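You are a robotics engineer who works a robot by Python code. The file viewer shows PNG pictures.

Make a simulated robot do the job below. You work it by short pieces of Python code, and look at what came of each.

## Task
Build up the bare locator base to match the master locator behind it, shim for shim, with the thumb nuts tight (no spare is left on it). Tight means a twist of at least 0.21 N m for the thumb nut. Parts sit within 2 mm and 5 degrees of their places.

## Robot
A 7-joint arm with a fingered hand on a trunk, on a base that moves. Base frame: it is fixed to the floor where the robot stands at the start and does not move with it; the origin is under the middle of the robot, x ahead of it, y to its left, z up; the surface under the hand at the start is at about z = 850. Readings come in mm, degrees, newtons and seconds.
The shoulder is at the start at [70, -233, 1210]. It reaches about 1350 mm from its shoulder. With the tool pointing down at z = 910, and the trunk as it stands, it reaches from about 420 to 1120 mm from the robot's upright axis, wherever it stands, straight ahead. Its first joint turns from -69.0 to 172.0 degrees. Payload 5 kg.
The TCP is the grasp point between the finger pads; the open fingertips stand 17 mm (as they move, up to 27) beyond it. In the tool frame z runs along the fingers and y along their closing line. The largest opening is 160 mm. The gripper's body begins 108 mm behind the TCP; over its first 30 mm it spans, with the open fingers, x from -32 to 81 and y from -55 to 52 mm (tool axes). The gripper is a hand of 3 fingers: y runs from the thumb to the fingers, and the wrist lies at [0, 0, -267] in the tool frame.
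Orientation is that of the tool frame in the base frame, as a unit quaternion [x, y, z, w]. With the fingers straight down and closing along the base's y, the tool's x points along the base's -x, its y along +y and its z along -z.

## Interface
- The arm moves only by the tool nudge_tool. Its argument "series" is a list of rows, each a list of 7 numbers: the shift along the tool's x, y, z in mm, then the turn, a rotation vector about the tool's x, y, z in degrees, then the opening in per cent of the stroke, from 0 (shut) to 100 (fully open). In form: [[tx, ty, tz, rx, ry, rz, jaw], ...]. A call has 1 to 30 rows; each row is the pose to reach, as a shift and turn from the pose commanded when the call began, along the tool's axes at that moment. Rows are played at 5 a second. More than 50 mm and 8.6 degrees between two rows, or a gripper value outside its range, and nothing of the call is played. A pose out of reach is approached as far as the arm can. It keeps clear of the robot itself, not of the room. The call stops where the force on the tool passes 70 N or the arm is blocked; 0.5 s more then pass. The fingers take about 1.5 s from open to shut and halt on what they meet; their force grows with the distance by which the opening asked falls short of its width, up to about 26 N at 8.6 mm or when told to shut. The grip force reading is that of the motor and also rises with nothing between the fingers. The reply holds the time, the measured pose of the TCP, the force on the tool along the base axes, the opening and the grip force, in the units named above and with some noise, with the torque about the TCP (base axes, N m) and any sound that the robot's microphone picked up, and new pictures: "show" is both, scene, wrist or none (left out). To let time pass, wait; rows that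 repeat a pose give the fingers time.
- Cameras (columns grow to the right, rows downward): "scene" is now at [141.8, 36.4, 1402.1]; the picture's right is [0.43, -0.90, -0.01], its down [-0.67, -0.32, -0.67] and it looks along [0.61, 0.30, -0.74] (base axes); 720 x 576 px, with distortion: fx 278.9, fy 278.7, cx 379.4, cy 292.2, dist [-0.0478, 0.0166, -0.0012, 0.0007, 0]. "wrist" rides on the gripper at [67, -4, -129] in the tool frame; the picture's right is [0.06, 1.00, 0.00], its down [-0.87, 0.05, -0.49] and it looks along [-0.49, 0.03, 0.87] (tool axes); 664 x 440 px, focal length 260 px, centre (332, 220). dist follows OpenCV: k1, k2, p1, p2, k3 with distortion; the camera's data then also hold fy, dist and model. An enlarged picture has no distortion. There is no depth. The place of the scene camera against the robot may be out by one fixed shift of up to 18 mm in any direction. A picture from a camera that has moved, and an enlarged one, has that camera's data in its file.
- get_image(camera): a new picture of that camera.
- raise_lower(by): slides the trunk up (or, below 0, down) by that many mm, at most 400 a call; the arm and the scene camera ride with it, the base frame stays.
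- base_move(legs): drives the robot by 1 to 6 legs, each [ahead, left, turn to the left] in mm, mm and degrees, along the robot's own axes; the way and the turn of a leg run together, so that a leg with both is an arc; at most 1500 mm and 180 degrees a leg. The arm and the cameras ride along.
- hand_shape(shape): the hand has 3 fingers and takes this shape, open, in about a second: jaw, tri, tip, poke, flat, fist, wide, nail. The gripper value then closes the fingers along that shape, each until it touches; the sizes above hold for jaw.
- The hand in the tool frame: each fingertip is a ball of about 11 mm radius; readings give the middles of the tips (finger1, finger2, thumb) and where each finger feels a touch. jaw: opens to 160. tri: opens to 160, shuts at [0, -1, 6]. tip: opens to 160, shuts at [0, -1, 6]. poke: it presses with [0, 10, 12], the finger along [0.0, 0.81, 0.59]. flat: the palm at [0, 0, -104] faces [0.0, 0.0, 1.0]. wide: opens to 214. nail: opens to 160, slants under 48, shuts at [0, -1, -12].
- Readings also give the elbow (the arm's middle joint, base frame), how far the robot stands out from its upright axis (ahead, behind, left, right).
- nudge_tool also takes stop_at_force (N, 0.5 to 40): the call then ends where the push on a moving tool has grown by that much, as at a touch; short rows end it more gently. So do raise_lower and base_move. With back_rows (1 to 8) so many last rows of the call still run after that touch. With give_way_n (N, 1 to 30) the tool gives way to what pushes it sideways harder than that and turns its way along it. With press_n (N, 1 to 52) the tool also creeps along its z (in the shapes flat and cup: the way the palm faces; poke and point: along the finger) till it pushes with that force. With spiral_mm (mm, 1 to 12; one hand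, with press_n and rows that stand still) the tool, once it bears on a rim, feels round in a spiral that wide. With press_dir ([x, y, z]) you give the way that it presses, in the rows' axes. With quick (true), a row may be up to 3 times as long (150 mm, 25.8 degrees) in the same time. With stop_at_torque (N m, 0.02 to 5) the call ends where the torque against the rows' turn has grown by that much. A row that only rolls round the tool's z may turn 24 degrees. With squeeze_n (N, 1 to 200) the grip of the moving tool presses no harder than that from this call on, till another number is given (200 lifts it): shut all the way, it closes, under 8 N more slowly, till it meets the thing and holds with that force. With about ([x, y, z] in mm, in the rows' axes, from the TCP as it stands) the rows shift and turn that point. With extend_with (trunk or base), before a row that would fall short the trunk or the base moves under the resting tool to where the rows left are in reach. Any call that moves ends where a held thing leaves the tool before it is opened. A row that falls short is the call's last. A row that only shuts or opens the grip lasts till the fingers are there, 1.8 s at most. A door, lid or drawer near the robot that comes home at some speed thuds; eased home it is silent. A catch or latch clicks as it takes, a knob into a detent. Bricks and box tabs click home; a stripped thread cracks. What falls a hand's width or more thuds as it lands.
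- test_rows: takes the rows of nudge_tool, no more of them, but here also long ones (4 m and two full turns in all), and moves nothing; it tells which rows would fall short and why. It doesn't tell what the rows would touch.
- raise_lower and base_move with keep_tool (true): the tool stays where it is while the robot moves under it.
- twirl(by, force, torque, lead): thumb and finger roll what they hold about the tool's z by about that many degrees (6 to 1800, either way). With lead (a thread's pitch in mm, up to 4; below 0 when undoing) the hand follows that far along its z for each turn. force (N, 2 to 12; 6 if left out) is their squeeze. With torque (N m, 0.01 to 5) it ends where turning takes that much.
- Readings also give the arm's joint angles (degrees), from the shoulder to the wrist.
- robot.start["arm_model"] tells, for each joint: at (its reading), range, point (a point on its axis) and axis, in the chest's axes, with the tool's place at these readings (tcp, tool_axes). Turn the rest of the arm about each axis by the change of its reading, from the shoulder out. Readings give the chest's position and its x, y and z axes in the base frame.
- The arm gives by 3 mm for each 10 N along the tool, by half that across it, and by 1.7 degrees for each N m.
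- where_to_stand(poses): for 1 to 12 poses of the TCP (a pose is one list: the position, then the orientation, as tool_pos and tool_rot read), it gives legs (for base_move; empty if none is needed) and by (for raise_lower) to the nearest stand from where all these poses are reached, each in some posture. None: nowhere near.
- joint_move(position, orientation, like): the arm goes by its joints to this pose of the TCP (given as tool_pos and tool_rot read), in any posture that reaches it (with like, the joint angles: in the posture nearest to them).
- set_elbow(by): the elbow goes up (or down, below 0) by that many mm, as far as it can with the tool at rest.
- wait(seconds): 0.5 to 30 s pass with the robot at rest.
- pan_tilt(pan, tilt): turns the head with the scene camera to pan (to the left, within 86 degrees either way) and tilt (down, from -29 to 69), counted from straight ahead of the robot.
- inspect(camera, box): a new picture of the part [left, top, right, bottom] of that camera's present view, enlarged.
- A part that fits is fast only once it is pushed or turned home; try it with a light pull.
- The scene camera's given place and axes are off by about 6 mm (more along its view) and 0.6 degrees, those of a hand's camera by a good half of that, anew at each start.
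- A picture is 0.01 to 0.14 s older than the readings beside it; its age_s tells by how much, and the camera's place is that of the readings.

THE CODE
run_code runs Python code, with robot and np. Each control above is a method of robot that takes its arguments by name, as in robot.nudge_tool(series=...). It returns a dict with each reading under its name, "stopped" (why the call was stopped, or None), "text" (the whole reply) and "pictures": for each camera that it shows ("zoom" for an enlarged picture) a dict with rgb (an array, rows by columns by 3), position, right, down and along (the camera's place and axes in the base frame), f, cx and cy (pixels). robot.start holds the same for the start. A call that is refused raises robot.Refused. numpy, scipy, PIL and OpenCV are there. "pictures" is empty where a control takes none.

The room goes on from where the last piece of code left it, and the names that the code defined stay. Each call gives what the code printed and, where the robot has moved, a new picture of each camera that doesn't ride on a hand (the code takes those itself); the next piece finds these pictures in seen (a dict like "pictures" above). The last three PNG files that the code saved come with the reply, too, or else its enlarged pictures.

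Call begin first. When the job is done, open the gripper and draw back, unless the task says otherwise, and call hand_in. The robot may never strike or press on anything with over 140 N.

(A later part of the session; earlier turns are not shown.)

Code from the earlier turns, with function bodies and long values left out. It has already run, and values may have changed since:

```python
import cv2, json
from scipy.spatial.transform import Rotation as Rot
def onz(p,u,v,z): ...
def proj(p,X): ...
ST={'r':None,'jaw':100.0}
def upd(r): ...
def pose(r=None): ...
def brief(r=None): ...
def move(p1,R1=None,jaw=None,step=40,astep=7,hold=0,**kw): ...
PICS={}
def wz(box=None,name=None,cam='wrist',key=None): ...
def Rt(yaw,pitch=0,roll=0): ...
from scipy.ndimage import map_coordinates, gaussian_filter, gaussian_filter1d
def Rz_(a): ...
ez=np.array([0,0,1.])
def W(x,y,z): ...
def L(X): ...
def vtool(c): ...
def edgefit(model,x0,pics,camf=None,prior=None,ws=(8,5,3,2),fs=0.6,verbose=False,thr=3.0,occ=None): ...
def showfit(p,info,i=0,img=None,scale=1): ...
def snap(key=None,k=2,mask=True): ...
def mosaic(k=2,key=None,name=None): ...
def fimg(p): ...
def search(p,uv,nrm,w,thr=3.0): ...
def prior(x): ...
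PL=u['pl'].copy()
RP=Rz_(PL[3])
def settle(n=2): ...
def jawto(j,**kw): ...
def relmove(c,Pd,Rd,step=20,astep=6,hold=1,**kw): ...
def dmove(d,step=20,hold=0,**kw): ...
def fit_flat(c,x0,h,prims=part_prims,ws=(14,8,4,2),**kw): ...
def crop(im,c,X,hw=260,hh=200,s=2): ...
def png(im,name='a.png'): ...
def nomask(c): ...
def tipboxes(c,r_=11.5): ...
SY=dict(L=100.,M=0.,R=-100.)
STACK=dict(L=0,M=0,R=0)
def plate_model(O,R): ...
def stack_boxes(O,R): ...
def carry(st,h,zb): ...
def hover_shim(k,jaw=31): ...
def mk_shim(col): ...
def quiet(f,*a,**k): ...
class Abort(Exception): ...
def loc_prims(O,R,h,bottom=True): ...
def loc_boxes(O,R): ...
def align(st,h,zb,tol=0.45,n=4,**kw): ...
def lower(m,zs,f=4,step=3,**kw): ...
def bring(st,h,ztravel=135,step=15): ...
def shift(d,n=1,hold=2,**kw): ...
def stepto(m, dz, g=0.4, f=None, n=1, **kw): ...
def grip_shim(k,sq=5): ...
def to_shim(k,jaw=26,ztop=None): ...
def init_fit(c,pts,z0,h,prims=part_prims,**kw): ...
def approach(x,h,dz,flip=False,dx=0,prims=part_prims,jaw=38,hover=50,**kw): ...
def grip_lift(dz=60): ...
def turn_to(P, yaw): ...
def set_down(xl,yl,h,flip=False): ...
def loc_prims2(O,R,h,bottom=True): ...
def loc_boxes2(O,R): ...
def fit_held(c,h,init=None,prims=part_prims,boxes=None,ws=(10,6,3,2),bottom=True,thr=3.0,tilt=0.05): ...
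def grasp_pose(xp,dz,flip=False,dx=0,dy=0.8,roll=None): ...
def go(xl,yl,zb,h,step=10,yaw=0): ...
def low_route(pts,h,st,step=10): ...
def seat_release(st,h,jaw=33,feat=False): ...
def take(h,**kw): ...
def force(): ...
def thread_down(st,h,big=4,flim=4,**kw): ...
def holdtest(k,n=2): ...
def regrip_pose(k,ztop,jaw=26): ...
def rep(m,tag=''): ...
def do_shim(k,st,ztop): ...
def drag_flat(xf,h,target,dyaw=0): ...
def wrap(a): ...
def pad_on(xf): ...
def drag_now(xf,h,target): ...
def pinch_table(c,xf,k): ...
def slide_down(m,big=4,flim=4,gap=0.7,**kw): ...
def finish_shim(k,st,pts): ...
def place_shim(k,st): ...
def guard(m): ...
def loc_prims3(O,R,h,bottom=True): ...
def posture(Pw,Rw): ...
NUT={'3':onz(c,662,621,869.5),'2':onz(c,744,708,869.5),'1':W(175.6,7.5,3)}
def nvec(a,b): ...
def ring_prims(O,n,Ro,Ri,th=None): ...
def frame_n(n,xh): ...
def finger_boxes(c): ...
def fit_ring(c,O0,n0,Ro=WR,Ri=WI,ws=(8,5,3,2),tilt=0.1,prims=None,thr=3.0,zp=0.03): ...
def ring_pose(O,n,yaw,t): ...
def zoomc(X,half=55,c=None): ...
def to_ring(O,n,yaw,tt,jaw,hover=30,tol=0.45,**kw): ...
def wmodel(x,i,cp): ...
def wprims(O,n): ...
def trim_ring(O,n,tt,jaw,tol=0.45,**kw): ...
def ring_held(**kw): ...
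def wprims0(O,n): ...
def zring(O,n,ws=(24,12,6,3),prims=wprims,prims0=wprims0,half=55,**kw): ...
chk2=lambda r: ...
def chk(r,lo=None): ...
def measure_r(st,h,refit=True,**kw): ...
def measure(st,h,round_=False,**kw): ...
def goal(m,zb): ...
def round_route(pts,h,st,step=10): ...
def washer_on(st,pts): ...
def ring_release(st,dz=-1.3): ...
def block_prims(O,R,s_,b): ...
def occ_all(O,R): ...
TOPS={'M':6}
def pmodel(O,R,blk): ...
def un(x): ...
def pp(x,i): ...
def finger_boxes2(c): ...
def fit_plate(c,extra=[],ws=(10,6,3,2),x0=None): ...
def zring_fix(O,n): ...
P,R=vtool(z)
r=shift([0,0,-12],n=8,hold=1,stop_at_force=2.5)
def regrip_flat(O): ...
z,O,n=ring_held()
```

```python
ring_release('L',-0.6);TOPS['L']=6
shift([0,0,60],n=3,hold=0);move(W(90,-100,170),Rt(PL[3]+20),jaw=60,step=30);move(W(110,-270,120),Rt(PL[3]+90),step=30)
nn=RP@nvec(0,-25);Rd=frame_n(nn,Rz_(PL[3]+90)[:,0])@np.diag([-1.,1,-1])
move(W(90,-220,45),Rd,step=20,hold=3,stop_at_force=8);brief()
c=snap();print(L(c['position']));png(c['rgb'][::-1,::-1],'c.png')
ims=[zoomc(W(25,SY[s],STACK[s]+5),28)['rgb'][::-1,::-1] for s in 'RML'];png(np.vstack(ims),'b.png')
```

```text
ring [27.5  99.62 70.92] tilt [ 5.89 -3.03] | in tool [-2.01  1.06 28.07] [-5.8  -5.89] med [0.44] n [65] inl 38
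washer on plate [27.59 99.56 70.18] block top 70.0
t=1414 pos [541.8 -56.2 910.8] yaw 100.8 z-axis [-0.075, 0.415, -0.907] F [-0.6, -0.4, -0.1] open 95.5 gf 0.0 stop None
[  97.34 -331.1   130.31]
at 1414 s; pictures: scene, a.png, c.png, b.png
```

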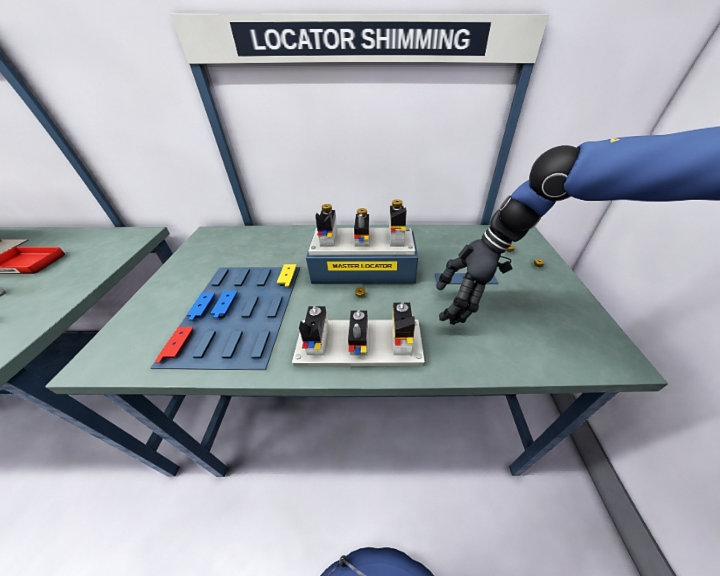

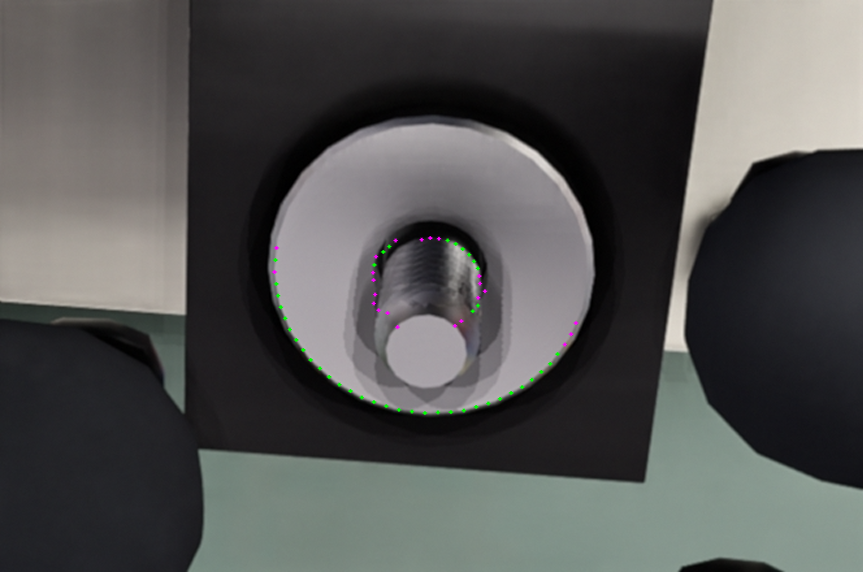

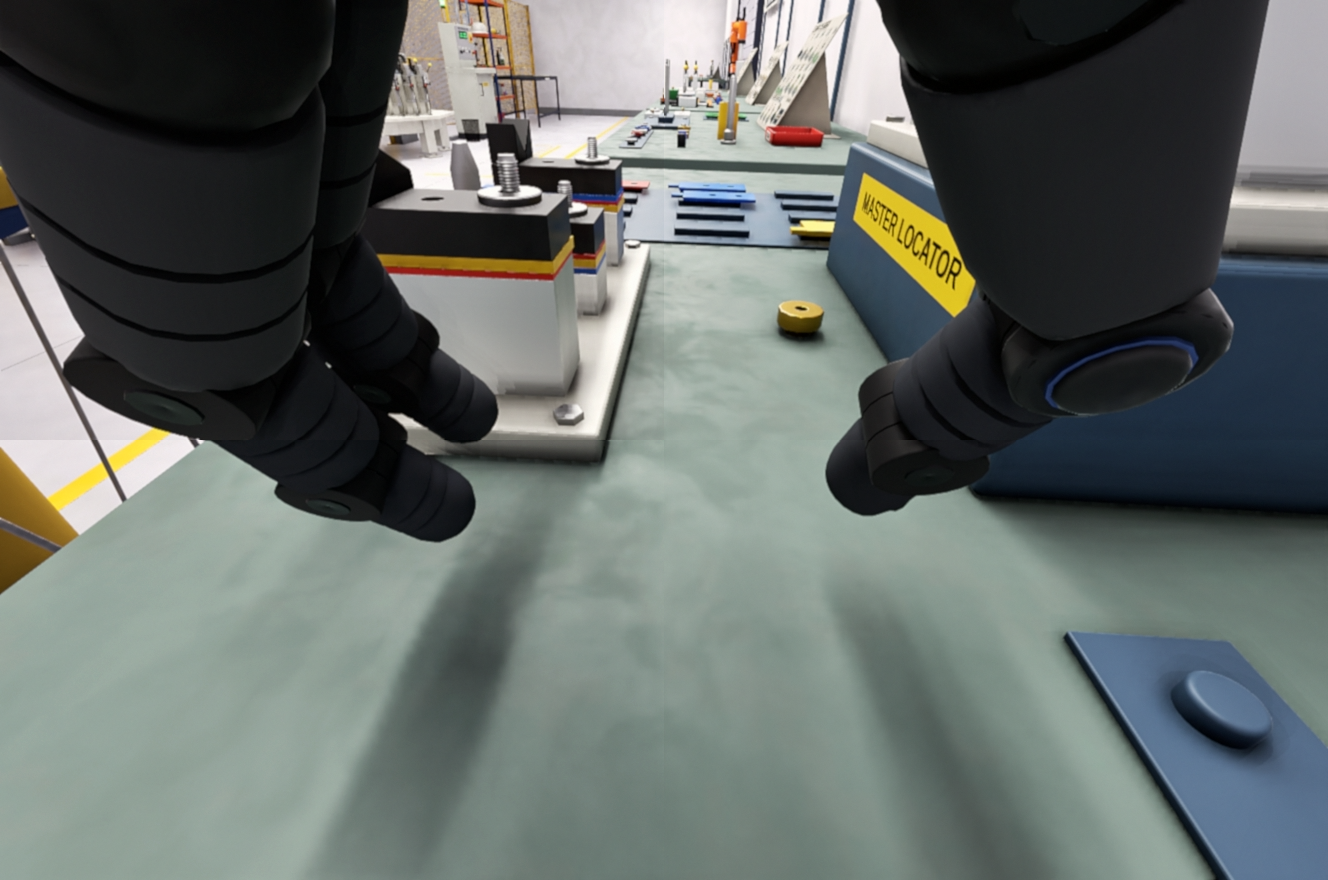

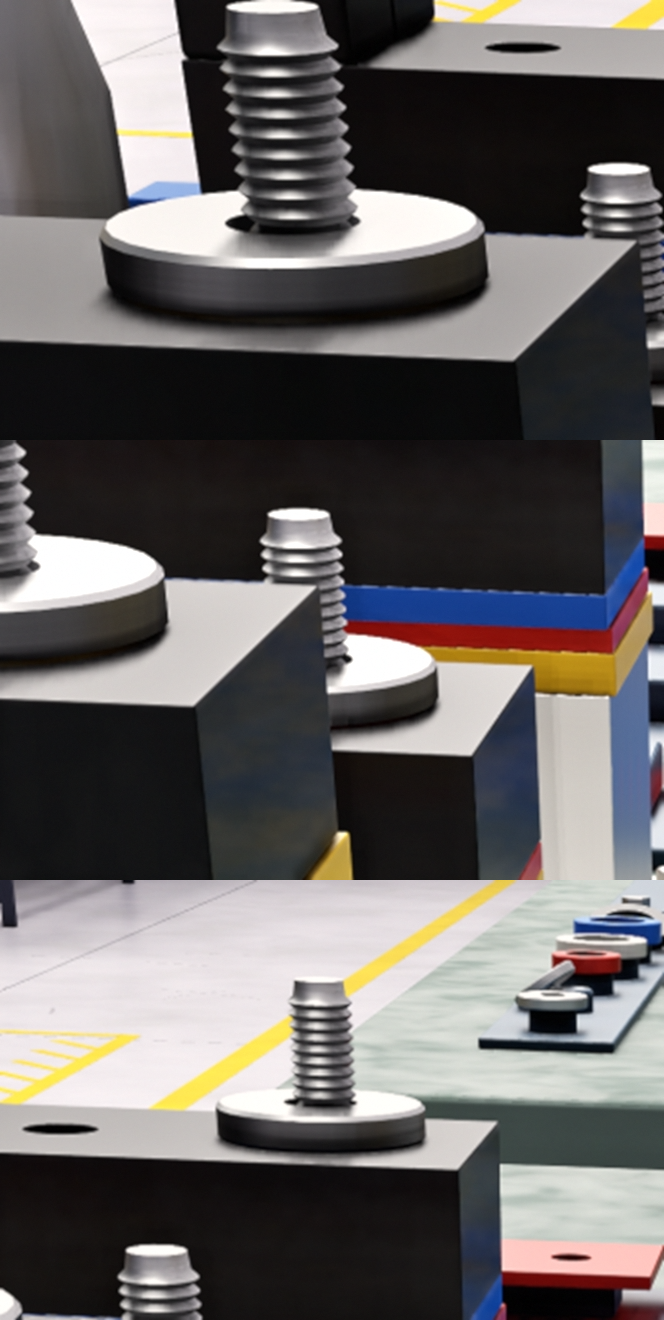

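```python
zs=zoomc(W(25,-100,93),22);PICS['studside']=zs
g=zs['rgb'].astype(float).mean(2)
Op,Rp,i2=fit_plate(c)
zz=np.arange(87,98,0.05);prof=0
for dx in np.arange(-1.5,1.6,.5):
    X=np.array([Op+Rp@[25+dx,-103.5,z_] for z_ in zz]);uv=proj(zs,X);prof=prof+map_coordinates(g,[uv[:,1],uv[:,0]],order=1)
prof-=np.polyval(np.polyfit(zz,prof,2),zz)
ps_=np.arange(1,2,.01);A=[abs((prof*np.hanning(len(zz))*np.exp(2j*np.pi*zz/p_)).sum()) for p_ in ps_];print('pitch',ps_[np.argmax(A)])
im=zs['rgb'].copy()
for z_ in (82.3,86.3,100.2):
    u_,v_=proj(zs,Op+Rp@[25,-100,z_]);cv2.circle(im,(int(u_),int(v_)),3,(255,0,0),-1)
png(im[::-1,::-1],'a.png')
zn=zoomc(NUT['1']-[0,0,9],22);PICS['nutside2']=zn;png(zn['rgb'][::-1,::-1],'b.png')
def nutp(O,x): # x: head R, head h, neck R, total h, hole R
    return [('circ',O,ez,x[0]-.4,30,180),('cyl',O-ez*1,O-ez*(x[1]-1),x[0],8),('circ',O-ez*x[1],ez,x[0],16,70,180),('circ',O,ez,x[4],16,180),('circ',O-ez*x[3],ez,x[2],10,50,180)]
for k in ('nutside','nutside2'):
    p=PICS[k];print(k,np.linalg.norm(p['position']-NUT['1']),p['f'],proj(p,NUT['1']),proj(p,NUT['1']-ez*10),proj(p,NUT['1']+RP[:,0]*10))
```

```text
plate d [-2.04 -0.07 -0.03 -0.15 -0.2   0.06] med [0.28] n [228] inl 207 sd [0.05 0.12 0.03 0.02 0.01 0.02]
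pitch 1.2600000000000002
nutside 552.9075076862857 2154.3 [338.09 265.75] [333.06 219.16] [293.61 265.7 ]
nutside2 370.1155155250736 3916.9 [315.72 317.05] [335.82 210.24] [202.15 312.06]
at 1414 s; pictures: a.png, b.png
```

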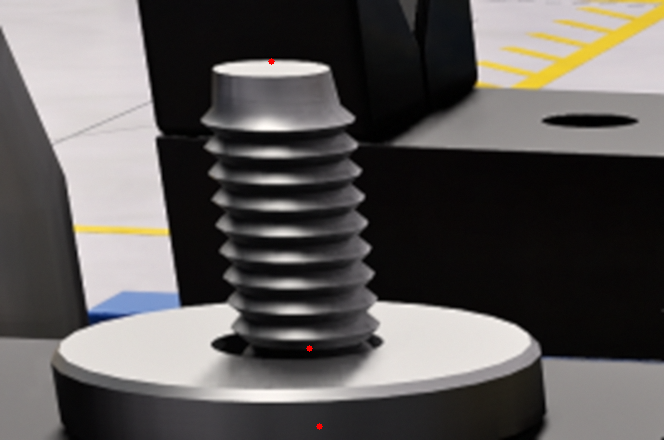

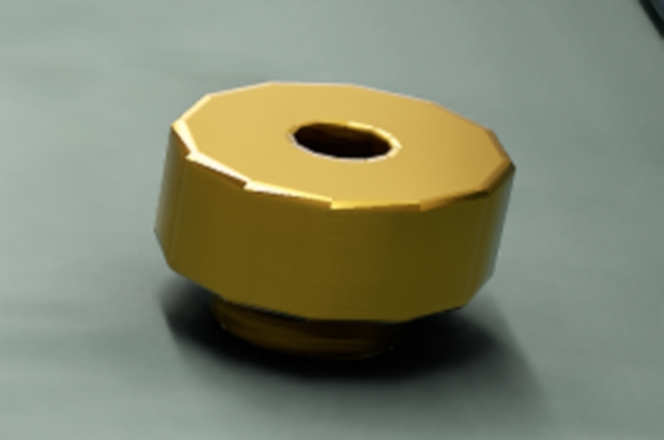

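```python
move(W(130,-300,100),Rt(PL[3]+90),step=25)
move(W(250,-520,90),Rt(PL[3]),step=30)
r=upd(robot.hand_shape(shape='tip'));ST['jaw']=100;print(r['text'][:600])
move(W(319.6,-581.8,45),Rt(PL[3]),jaw=27,step=25,hold=6);brief();print(ST['r']['fingertips'],ST['r']['joint angles'])
c=snap();png(c['rgb'],'a.png');z=zoomc(NUT['3'],55);png(z['rgb'],'b.png')
p=wz(cam='scene');u_,v_=proj(p,pose()[0]+[0,0,50]);q=wz([u_-60,v_-48,u_+60,v_+48],cam='scene');png(q['rgb'],'c.png')
```

```text
clock: 1419.3
tool_pos: [756.9, -318.9, 960.6]
tool_rot: [-0.095, 0.995, -0.003, 0.005]
wrist_force: [-0.6, 0.3, -0.6]
wrist_torque: [0.02, -0.04, 0.02]
opening: 158.3
gripper_force: 0.0
shape: tip
fingertips: [[14.7, 90.0, 8.0], [-15.0, 89.9, 6.0], [-0.1, -91.2, 5.3]]
joint angles: [119.2, 44.7, -126.4, 83.0, -77.5, 20.9, 33.1]
elbow: [377.5, -522.6, 1392.8]
trunk travel left (down, up): [-596.0, 344.0]
robot x, y, heading: [-165.9, -2.1, 9.7]
stands out: [914.0, 280.0, 280.0, 713.0]
chest position: [-160.2, -8.2, 1204.9]
chest axes: [[0.9855, 0.1695, -0.0047], [-0.1695, 0.9855, 0.0049], [0.0
t=1422 pos [ 834.3 -371.   911.5] yaw 10.6 z-axis [-0.008, -0.001, -1.0] F [-0.7, 0.7, 0.8] open 42.6 gf 0.0 stop None
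[[14.6, 29.9, 5.7], [-15.2, 30.6, 6.1], [0.2, -33.0, 3.0]] [112.4, 39.9, -129.6, 65.0, -74.7, 25.6, 21.9]
at 1422 s; pictures: scene, a.png, b.png, c.png
```

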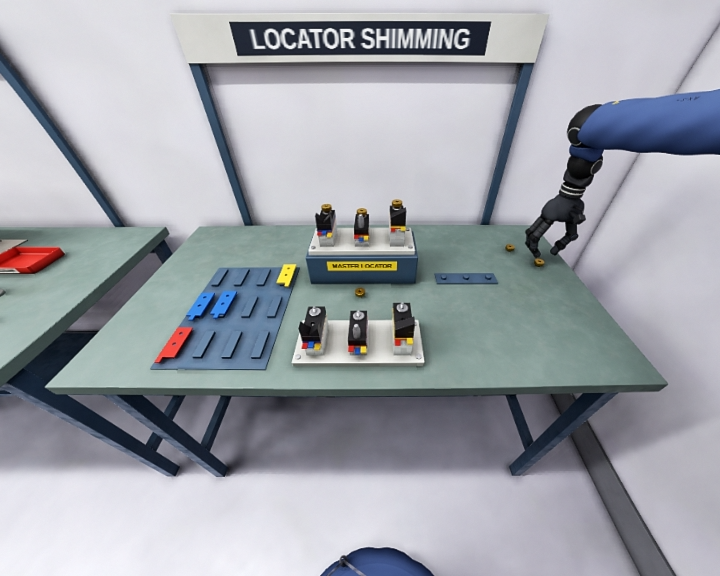

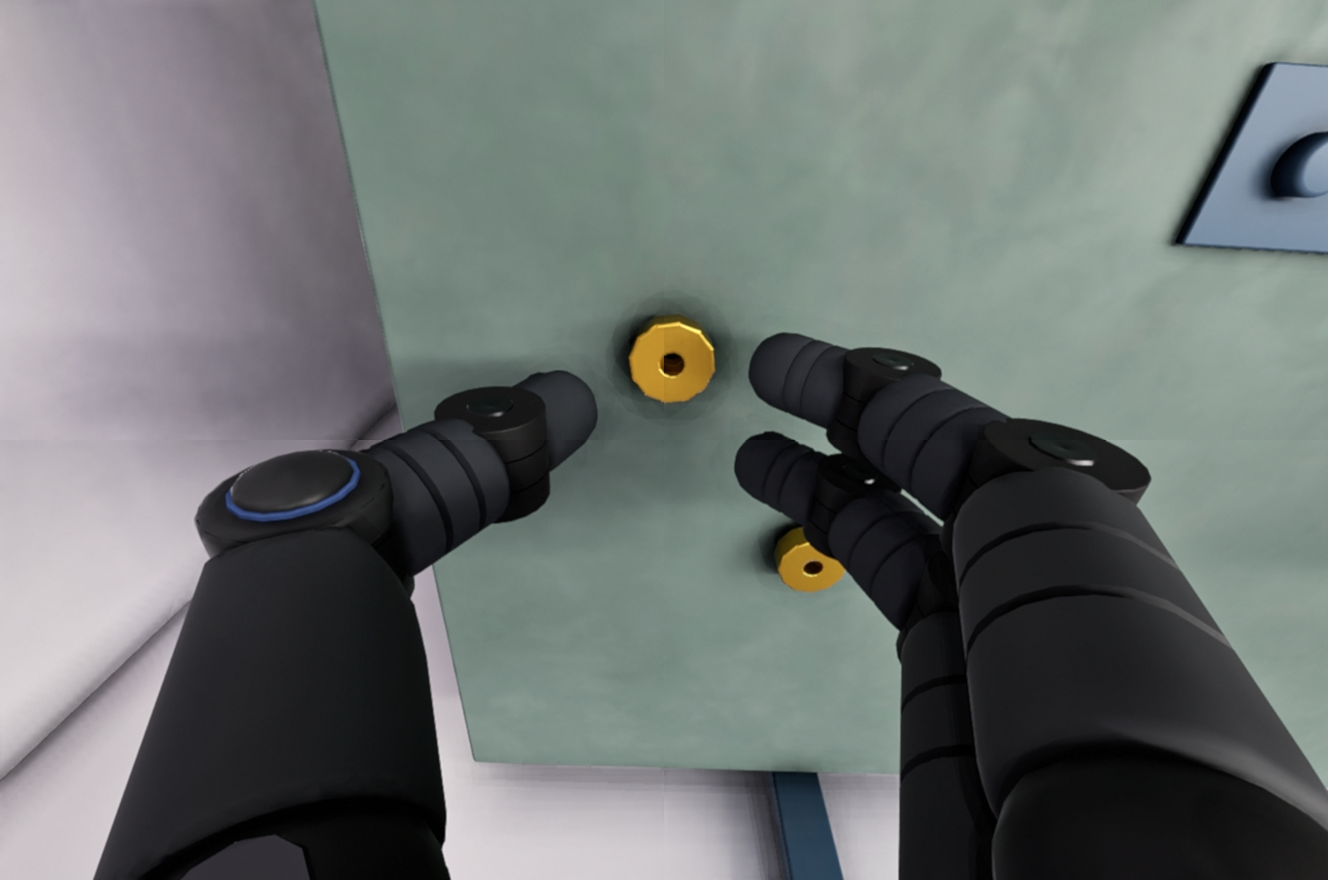

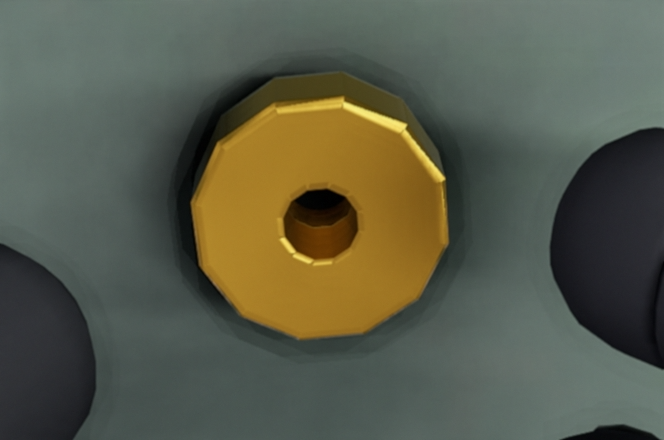

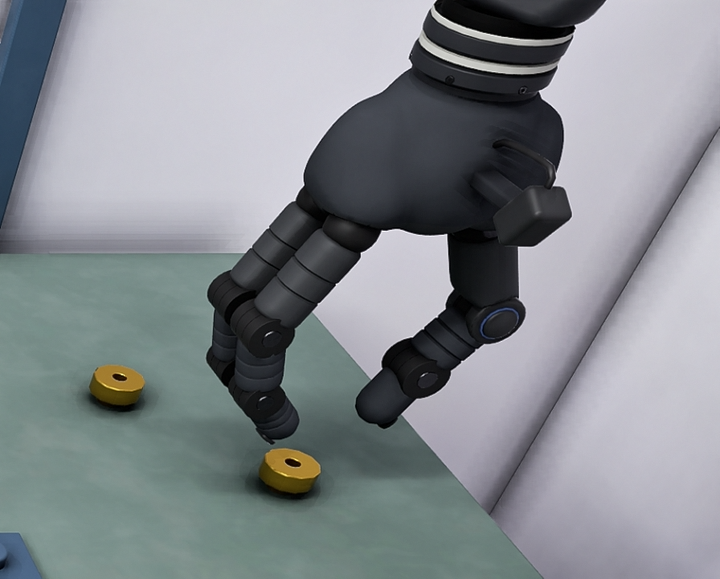

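```python
ND=np.array([15.6,12.,0.6,4.3]) # corner radius, head height, chamfer, hole corner radius
def nutprims(O,F,cp,D=None,ns=4):
    D=ND if D is None else D;Rr,H,ch,Rh=D;pr=[];a=np.radians(np.arange(13)*30.)
    U=np.outer(np.cos(a),F[:,0])+np.outer(np.sin(a),F[:,1]);n=F[:,2]
    for k in range(12):
        f=(U[k]+U[k+1])/2;f/=np.linalg.norm(f)
        pr.append(('seg',O+Rr*U[k]-ch*n,O+Rr*U[k+1]-ch*n,ns))
        pr.append(('seg',O+Rr*U[k]-(H-ch)*n,O+Rr*U[k+1]-(H-ch)*n,ns if f@(ST['cp']-(O+Rr*f))>8 else 0))
        pr.append(('seg',O+Rh*U[k]-.4*n,O+Rh*U[k+1]-.4*n,2))
    return [p for p in pr if p[3]>0]
def fit_nut(c,O0,F0,ws=(8,5,3,2),tilt=0.1,dims=False,zp=0.03,thr=3.0):
    fb=finger_boxes(c);ST['cp']=c['position']
    def ps(x): return O0+F0@x[:3],F0@Rot.from_rotvec(np.radians(x[3:6])).as_matrix()
    a=np.radians(np.arange(12)*30.+15);f=np.outer(np.cos(a),F0[:,0])+np.outer(np.sin(a),F0[:,1]);near=(f*(c['position']-O0-15*f)).sum(1)>8
    def mod(x,i,cp):
        O,F=ps(x);Rr,H,ch,Rh=ND+(x[6:] if dims else 0);a=np.radians(np.arange(13)*30.);U=np.outer(np.cos(a),F[:,0])+np.outer(np.sin(a),F[:,1]);n=F[:,2];pr=[]
        for k in range(12):
            pr.append(('seg',O+Rr*U[k]-ch*n,O+Rr*U[k+1]-ch*n,5))
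            if near[k]: pr.append(('seg',O+Rr*U[k]-(H-ch)*n,O+Rr*U[k+1]-(H-ch)*n,5))
            pr.append(('seg',O+Rh*U[k]-.4*n,O+Rh*U[k+1]-.4*n,2))
        return pr
    w=np.array([.03,.03,zp,tilt,tilt,.02]+([.1,.1,30,.1] if dims else []))
    x,info=edgefit(mod,np.zeros(len(w)),[nomask(c)],prior=lambda x:x*w,ws=ws,occ=lambda x,i:fb,thr=thr)
    O,F=ps(x);e=info['e'][0];P,R=vtool(c);n=F[:,2];nt=R.T@n
    print('nut',L(O),'tilt',np.degrees(np.arctan2((RP.T@n)[:2],(RP.T@n)[2])),'ph %.1f'%(np.degrees(np.arctan2(*(RP.T@F[:,0])[1::-1]))),'| in tool',R.T@(O-P),np.degrees(np.arctan2(nt[:2],-nt[2])),'med',info['med'],'n',info['n'],'inl',int((abs(e)<.6).sum()),ND+x[6:] if dims else '')
    info['x']=x;return O,F,info
def find_nut(z,O,n=None,phs=range(0,30,6),**kw):
    best=None;n=ez if n is None else n
    for ph in phs:
        r_=quiet(fit_nut,z,O,frame_n(n,RP[:,0])@Rz_(ph),ws=(12,8,5,3),**kw);s=(abs(r_[2]['e'][0])<.7).sum()
        if best is None or s>best[0]: best=(s,r_)
    return fit_nut(z,*best[1][:2],ws=(3,2,2),**kw)
O=onz(z,320,224,W(0,0,2)[2]);print(L(O))
O,F,info=find_nut(z,O,tilt=3,zp=3,dims=True);png(showfit(z,info,scale=1.6),'a.png')
zn=PICS['nutside2'];O1=onz(zn,664-343,440-141,W(0,0,2)[2]);print(L(O1))
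O1,F1,info=find_nut(zn,O1,tilt=3,zp=3,dims=True);png(showfit(zn,info,scale=1.6),'b.png')
```

```text
[ 320.25 -582.99    2.  ]
nut [ 320.49 -582.87    1.99] tilt [ 0.17 -0.08] ph 21.3 | in tool [ 1.37  0.3  42.07] [0.15 0.03] med [0.28] n [43] inl 31 [16.05  9.37  0.6   4.42]
[175.03   5.73   2.  ]
nut [175.18   6.5    2.05] tilt [ 0.2 -0.1] ph 15.4 | in tool [-185.94  -83.48  132.68] [-24.79  -0.34] med [0.59] n [68] inl 35 [15.24 12.    0.63  4.39]
at 1422 s; pictures: a.png, b.png
```

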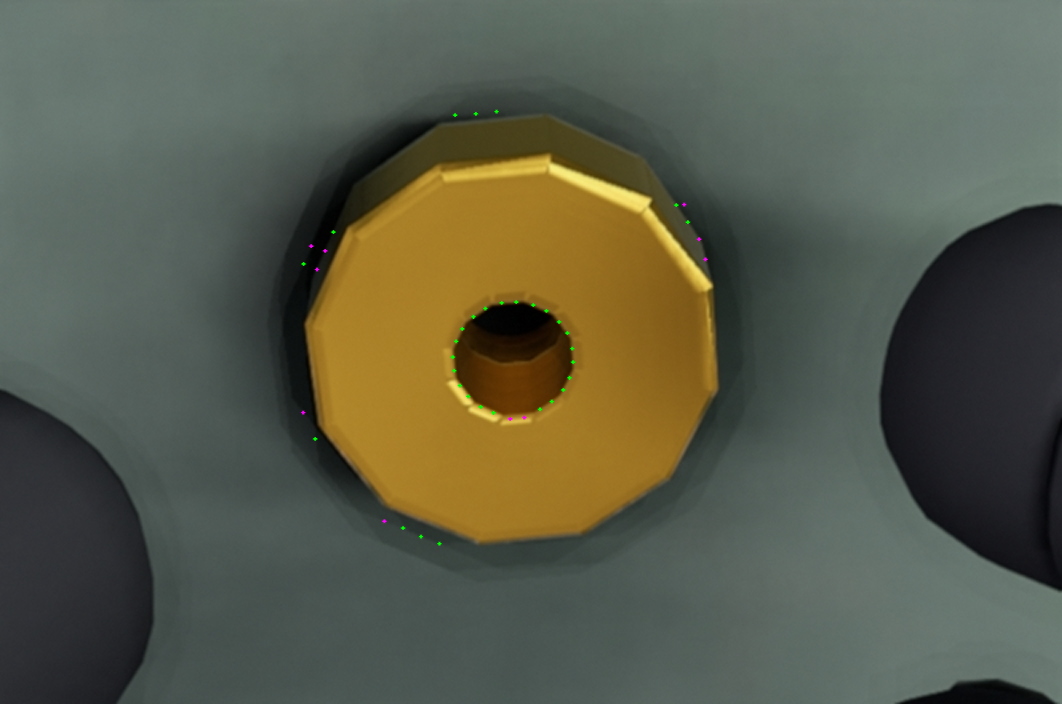

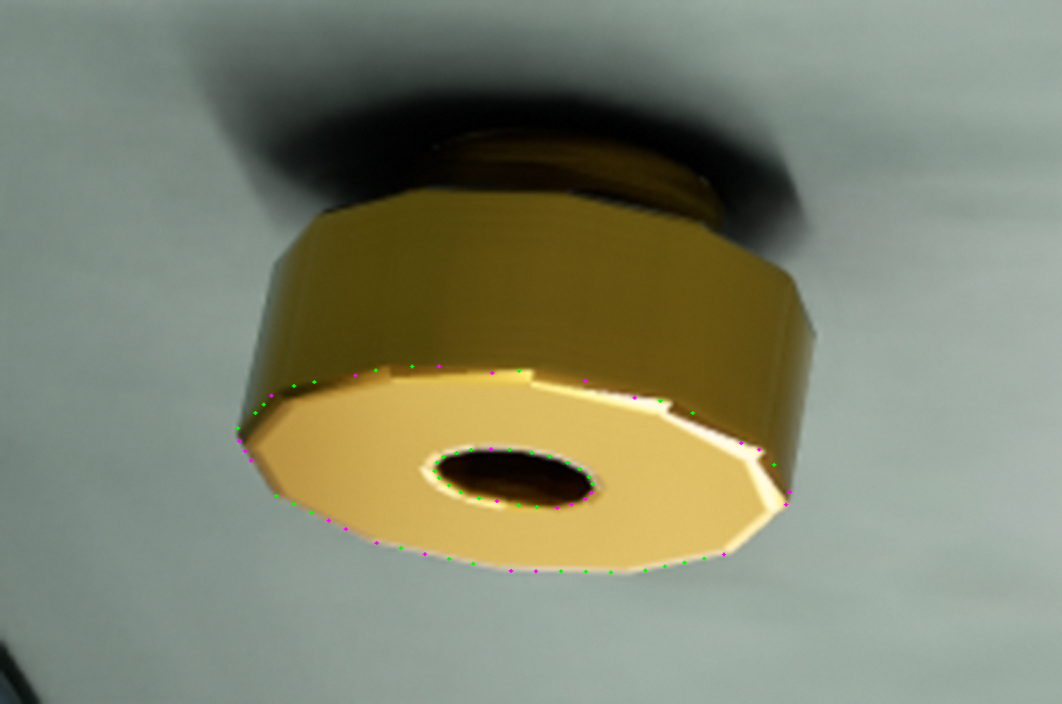

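```python
for H in (10,11,12):
    ND=np.array([15.0,H,0.6,4.35])
    O,F,info=find_nut(z,O,tilt=3,zp=3,dims=True);ia=showfit(z,info)
    O1,F1,info=find_nut(zn,O1,tilt=3,zp=3,dims=True);ib=showfit(zn,info)
    png(np.hstack([ia,ib]),'%s.png'%'abc'[H-10])
```

```text
nut [ 320.38 -582.99    1.96] tilt [ 0.51 -0.07] ph 24.1 | in tool [ 1.48  0.18 42.1 ] [-0.19  0.04] med [0.59] n [107] inl 54 [14.87 10.54  0.61  4.4 ]
nut [175.21   6.58   2.08] tilt [ 0.11 -0.29] ph 18.4 | in tool [-186.02  -83.51  132.69] [-24.6   -0.24] med [0.45] n [75] inl 44 [14.88 10.68  0.59  4.42]
nut [ 320.44 -582.92    1.95] tilt [ 0.43 -0.32] ph 23.9 | in tool [ 1.42  0.25 42.11] [-0.11 -0.22] med [0.31] n [105] inl 75 [14.92 11.48  0.61  4.41]
nut [175.16   6.46   2.1 ] tilt [ 0.23 -0.12] ph 17.9 | in tool [-185.92  -83.46  132.62] [-24.77  -0.37] med [0.52] n [105] inl 57 [15.03 11.48  0.61  4.4 ]
nut [ 320.45 -582.92    1.93] tilt [ 0.43 -0.32] ph 23.9 | in tool [ 1.41  0.25 42.13] [-0.11 -0.22] med [0.31] n [105] inl 75 [14.93 11.48  0.61  4.41]
nut [175.15   6.42   2.12] tilt [ 0.22 -0.11] ph 17.7 | in tool [-185.89  -83.45  132.58] [-24.78  -0.36] med [0.51] n [98] inl 56 [15.   11.52  0.6   4.41]
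at 1422 s; pictures: a.png, b.png, c.png
```

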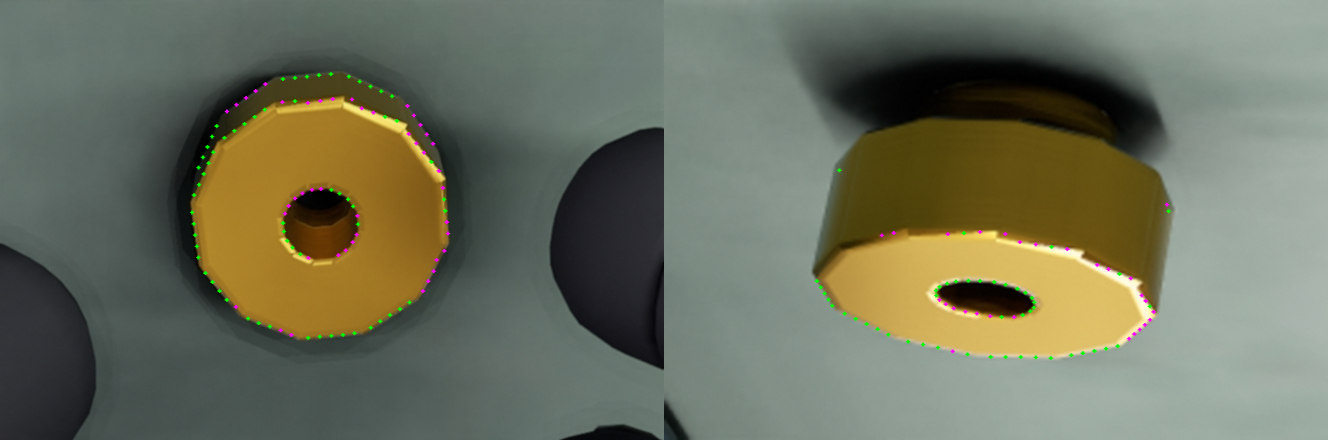

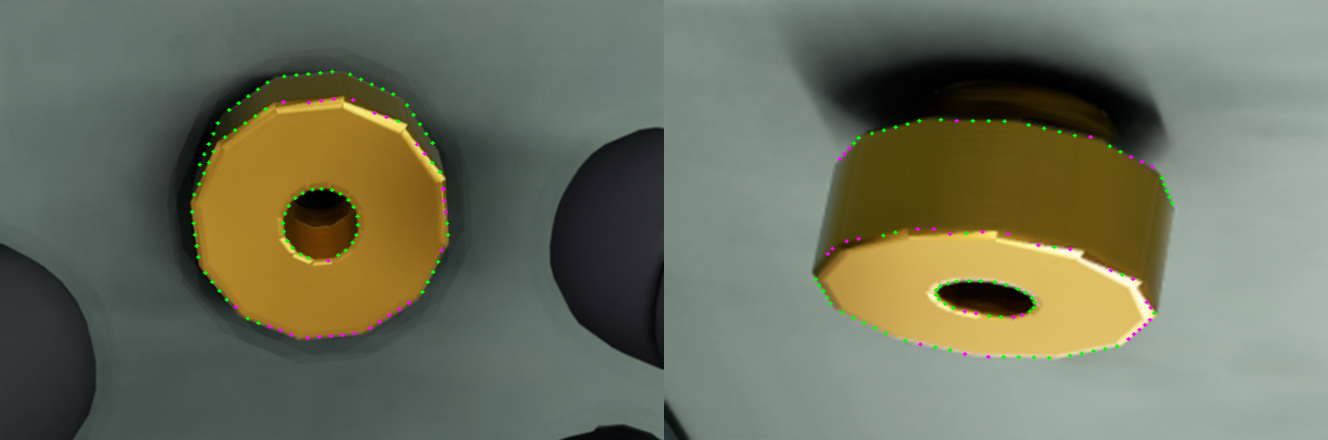

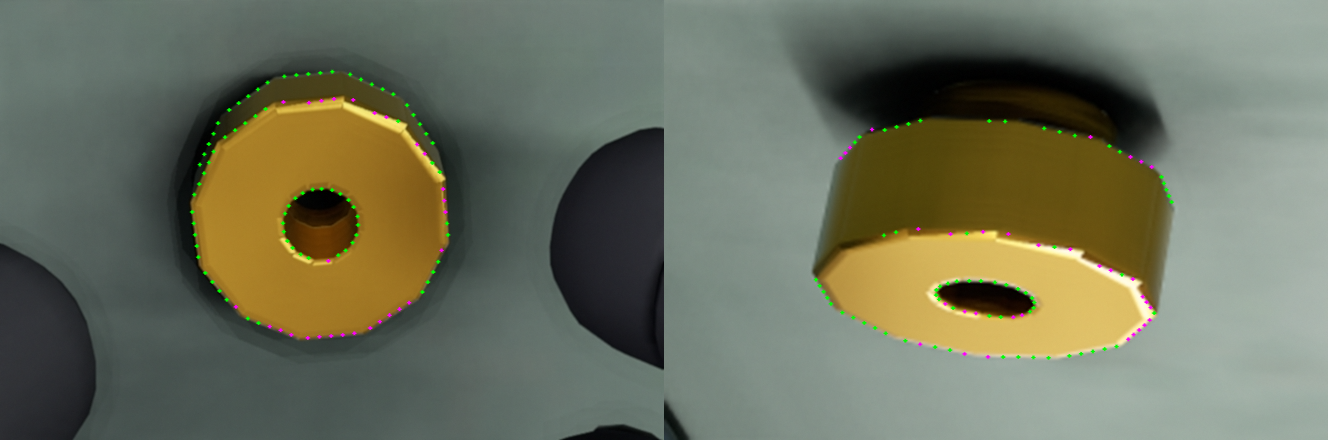

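```python
ND=np.array([14.97,11.5,0.6,4.4])
from scipy.optimize import least_squares
# total height from the side picture: lowest point of the neck
for Ht in (16,17,18,19):
    w=zn['position']-O1;w[2]=0;w/=np.linalg.norm(w);print(Ht,proj(zn,O1-ez*Ht+9*w))
def znut(O,F,half=55,**kw):
    z=zoomc(O,half);O,F,info=quiet(fit_nut,z,O,F,ws=(20,12,6,3),**kw);O,F,info=find_nut(z,O,F[:,2],**kw);ST['im']=showfit(z,info,scale=1.3);return z,O,F
O,F,info=find_nut(z,O,tilt=3)
relmove(z,*ring_pose(O,ez,0,[0,1.5,12]),step=8,hold=3,stop_at_force=2.5);z,O,F=znut(O,F,tilt=3)
relmove(z,*ring_pose(O,ez,0,[0,1.5,2]),step=2,hold=3,stop_at_force=2.5);z,O,F=znut(O,F,tilt=3)
brief();print(ST['r']['fingertips'],ST['r'].get('touch'));png(ST['im'],'a.png')
```

```text
16 [359.78  94.84]
17 [361.74  84.43]
18 [363.69  74.05]
19 [365.63  63.71]
nut [ 320.67 -582.9     1.34] tilt [ 0.51 -0.35] ph -6.1 | in tool [ 1.19  0.27 42.72] [-0.19 -0.25] med [0.37] n [105] inl 70 
nut [ 319.25 -583.42    2.93] tilt [ 0.98 -0.24] ph 23.8 | in tool [ 0.18  1.   11.81] [-0.91 -0.19] med [0.35] n [104] inl 74 
nut [ 319.66 -582.87    3.43] tilt [ 1.12 -0.12] ph -6.1 | in tool [-0.14  1.87  2.63] [-1.06 -0.06] med [0.38] n [101] inl 70 
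t=1426 pos [ 833.  -372.8  871. ] yaw 11.0 z-axis [0.0, 0.0, -1.0] F [-0.6, 0.1, -0.5] open 43.9 gf 0.2 stop None
[[14.9, 32.6, 6.3], [-15.3, 31.8, 6.2], [0.2, -33.0, 3.0]] None
at 1426 s; pictures: scene, a.png
```

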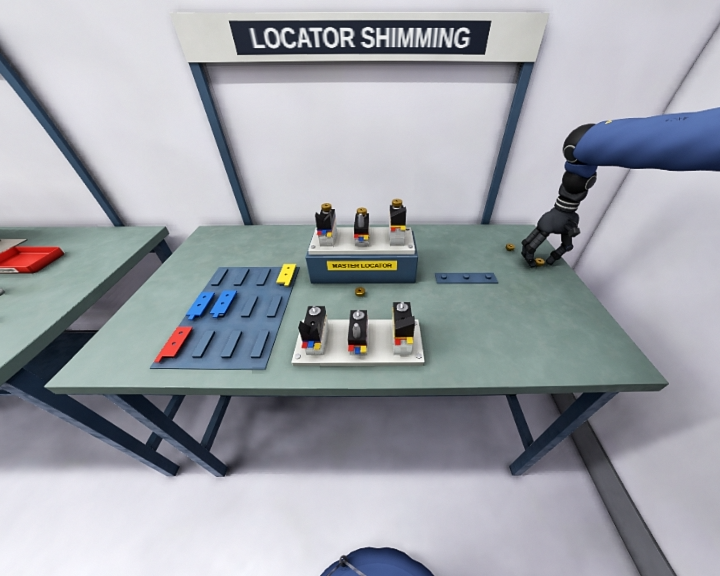

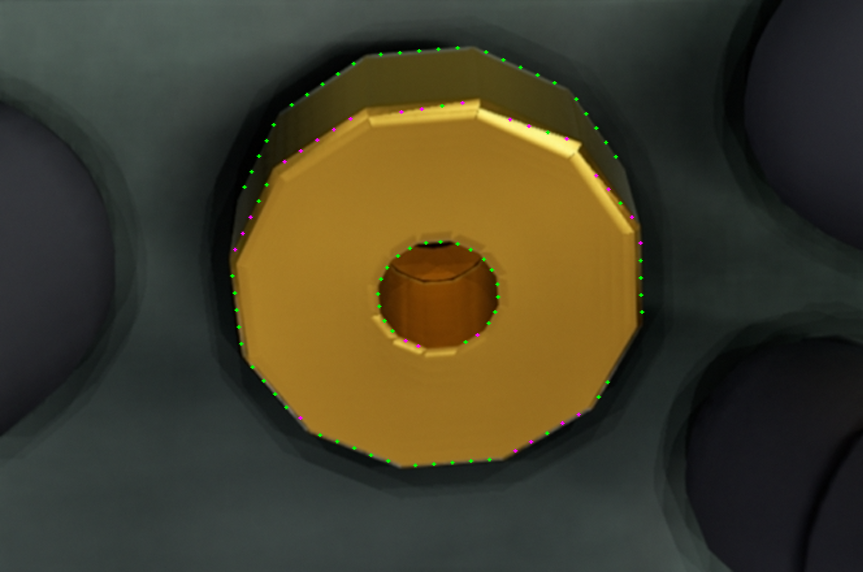

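```python
for ch in (0.6,0.8,1.0):
    ND=np.array([14.97,11.5+(ch-.6)*2,ch,4.4]);fit_nut(z,O,frame_n(ez,F[:,0]),ws=(6,3,2),tilt=10,zp=3,dims=True)
ND=np.array([15,12,.8,4.4]);O,F,info=fit_nut(z,O,frame_n(ez,F[:,0]),ws=(6,3,2),tilt=.1)
r=shift([0,0,-5],n=5,hold=1,stop_at_force=1.5);brief();print(r['fingertips'],r.get('touch'));z,O,F=znut(O,F,tilt=1)
```

```text
nut [ 319.72 -582.88    3.4 ] tilt [ 0.03 -0.  ] ph -3.6 | in tool [-0.19  1.85  2.66] [0.04 0.06] med [0.77] n [106] inl 46 [14.81 12.43  0.6   4.43]
nut [ 319.67 -582.85    3.41] tilt [ 0.05 -0.01] ph -6.6 | in tool [-0.14  1.89  2.64] [0.02 0.05] med [0.25] n [102] inl 81 [15.02 11.84  0.82  4.42]
nut [ 319.71 -582.84    3.41] tilt [0.05 0.01] ph -6.4 | in tool [-0.18  1.89  2.65] [0.02 0.07] med [0.19] n [104] inl 86 [15.02 12.12  1.    4.43]
nut [ 319.71 -582.86    3.35] tilt [ 0.16 -0.19] ph -6.5 | in tool [-0.18  1.88  2.71] [-0.09 -0.13] med [0.43] n [107] inl 74 
t=1427 pos [ 834.  -373.3  869.4] yaw 11.0 z-axis [-0.0, 0.002, -1.0] F [0.1, -0.4, -0.1] open 44.1 gf 0.0 stop stopped in row 5: the force on the tool changed by as much as was asked; the commanded pose now lies on the row's line, as far along as the tool got
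[[14.9, 32.6, 6.3], [-15.3, 31.8, 6.2], [0.2, -33.0, 3.0]] None
nut [ 319.95 -582.36    2.17] tilt [ 0.   -0.31] ph 23.5 | in tool [-0.39  1.72 -0.21] [ 0.07 -0.1 ] med [0.29] n [101] inl 77
at 1427 s; pictures: scene, 4267_zoom.png
```

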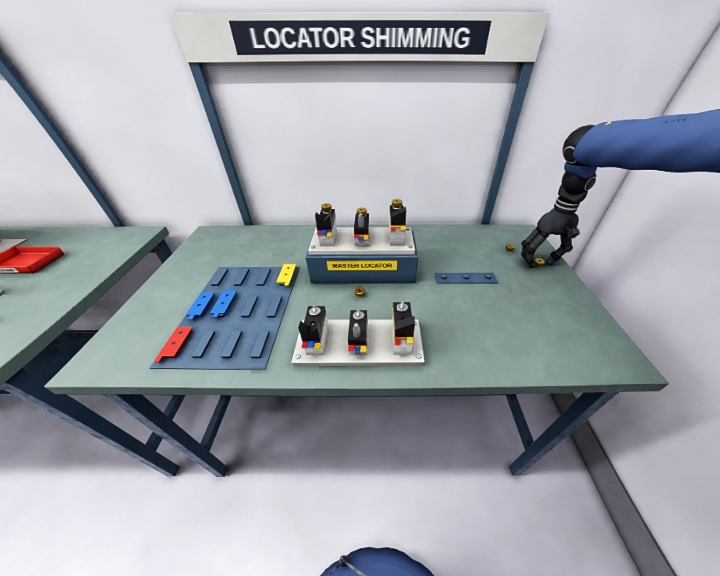

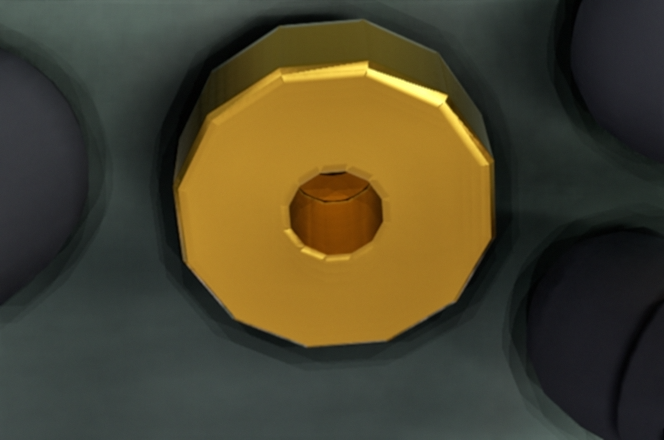

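```python
ND=np.array([15.02,12.1,1.0,4.43]);NH=18
shift([0,0,.5],hold=1)
ST['jaw']=0;r=upd(robot.nudge_tool(series=[[0,0,0,0,0,0,0]]*7,squeeze_n=8));brief();print(r['fingertips'],r.get('touch'))
z,O,F=znut(O,F,tilt=.2);png(ST['im'],'a.png')
r=upd(robot.twirl(by=100,force=6));print(r['text'])
z,O,F=znut(O,F,tilt=.2);png(ST['im'],'b.png')
```

```text
t=1431 pos [ 834.1 -373.1  869.6] yaw 11.0 z-axis [0.0, 0.0, -1.0] F [-0.4, 1.2, -0.3] open 20.1 gf 8.3 stop None
[[15.1, 19.0, 5.9], [-15.6, 20.9, 6.5], [-0.1, -20.8, 5.1]] [[8.4, 13.8, 6.5], [-10.7, 12.5, 6.4], [1.8, -12.0, 4.5]]
nut [ 320.73 -580.74    2.1 ] tilt [0.73 0.67] ph 19.4 | in tool [-0.93  3.24  0.07] [-0.67  0.85] med [0.15] n [78] inl 61 
clock: 1438.4
tool_pos: [832.7, -371.0, 868.4]
tool_rot: [0.702, 0.712, 0.0, -0.001]
wrist_force: [0.1, -0.5, 0.0]
mean force: [0.17, -0.22, 0.17]
wrist_torque: [-0.03, -0.05, -0.02]
opening: 29.3
gripper_force: 0.0
shape: tip
fingertips: [[15.0, 25.2, 5.4], [-14.4, 24.8, 5.6], [0.3, -27.3, 5.5]]
joint angles: [100.0, 44.0, -107.3, 62.3, -83.9, 10.9, 116.9]
elbow: [424.7, -504.1, 1269.9]
trunk travel left (down, up): [-595.0, 345.0]
robot x, y, heading: [-165.9, -2.1, 9.7]
stands out: [999.0, 280.0, 280.0, 693.0]
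chest position: [-160.0, -7.7, 1205.9]
chest axes: [[0.9855, 0.1695, -0.0052], [-0.1695, 0.9855, 0.0051], [0.006, -0.0041, 1.0]]
head pan, tilt: [0.1, 41.9]
fingers rolled: 100.0
strokes: 2
nut [ 322.16 -582.36   -0.04] tilt [ -2.86 -18.57] ph 12.0 | in tool [4.46 4.02 2.77] [-18.58   0.48] med [0.52] n [23] inl 14
at 1438 s; pictures: scene, a.png, b.png
```

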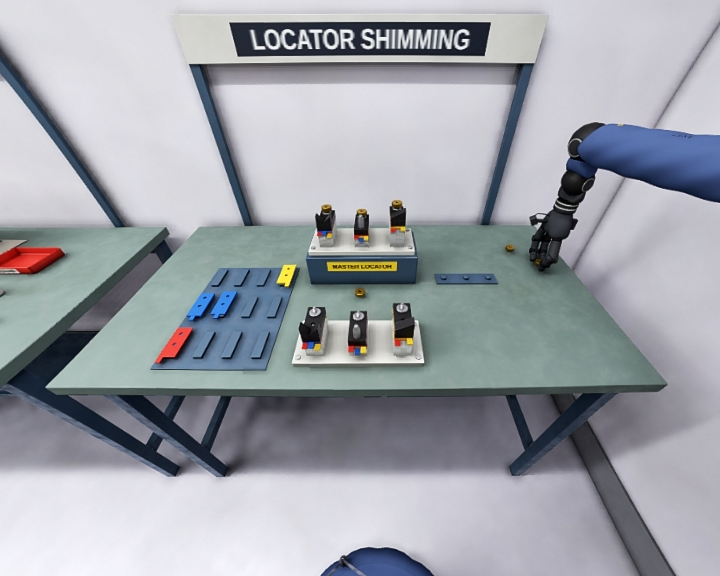

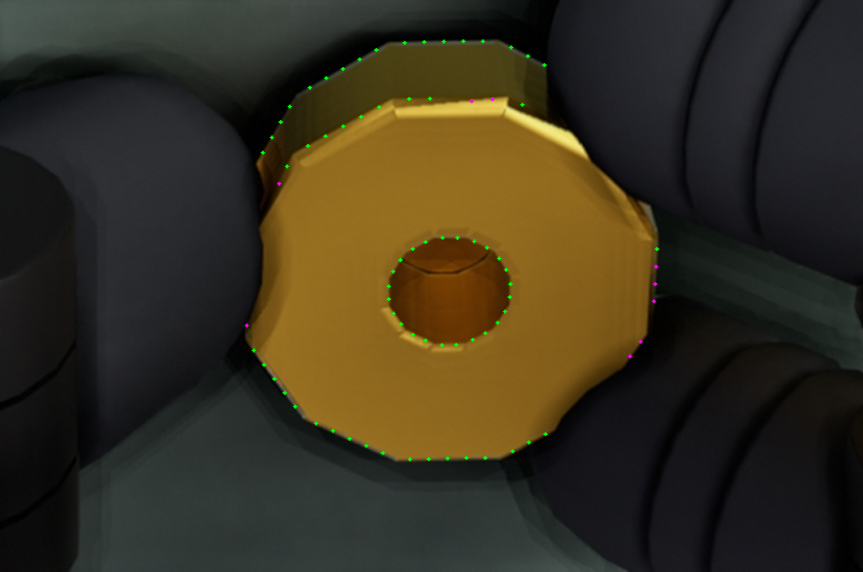

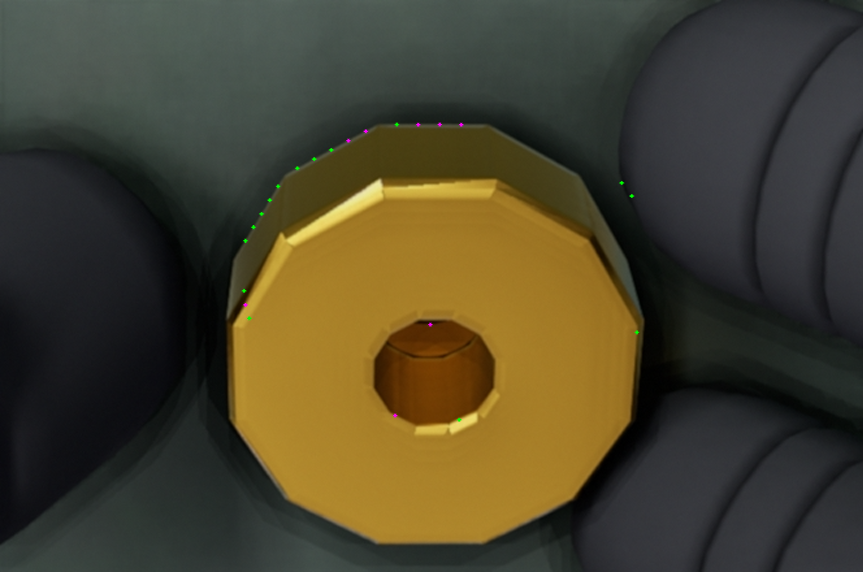

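```python
jawto(27,squeeze_n=8);shift([0,0,25],n=3,hold=0)
move(W(321,-583,25),Rt(PL[3]-45),step=20);move(W(321,-583,25),Rt(PL[3]),hold=2);brief();print(ST['r']['joint angles'])
jawto(19);settle(3);print(ST['r']['fingertips'])
c=snap();png(c['rgb'],'a.png')
p=wz(cam='scene');u_,v_=proj(p,pose()[0]+[0,0,50]);q=wz([u_-60,v_-48,u_+60,v_+48],cam='scene');PICS['handside']=q;png(q['rgb'],'c.png')
```

```text
t=1444 pos [ 835.9 -368.6  890.6] yaw 10.6 z-axis [-0.004, 0.002, -1.0] F [-0.5, 0.1, -0.1] open 43.2 gf 0.0 stop None
[112.7, 38.9, -133.3, 65.6, -70.7, 27.4, 23.9]
[[15.0, 25.8, 6.4], [-14.4, 25.0, 6.6], [-0.2, -27.1, 4.8]]
at 1446 s; pictures: scene, a.png, c.png
```

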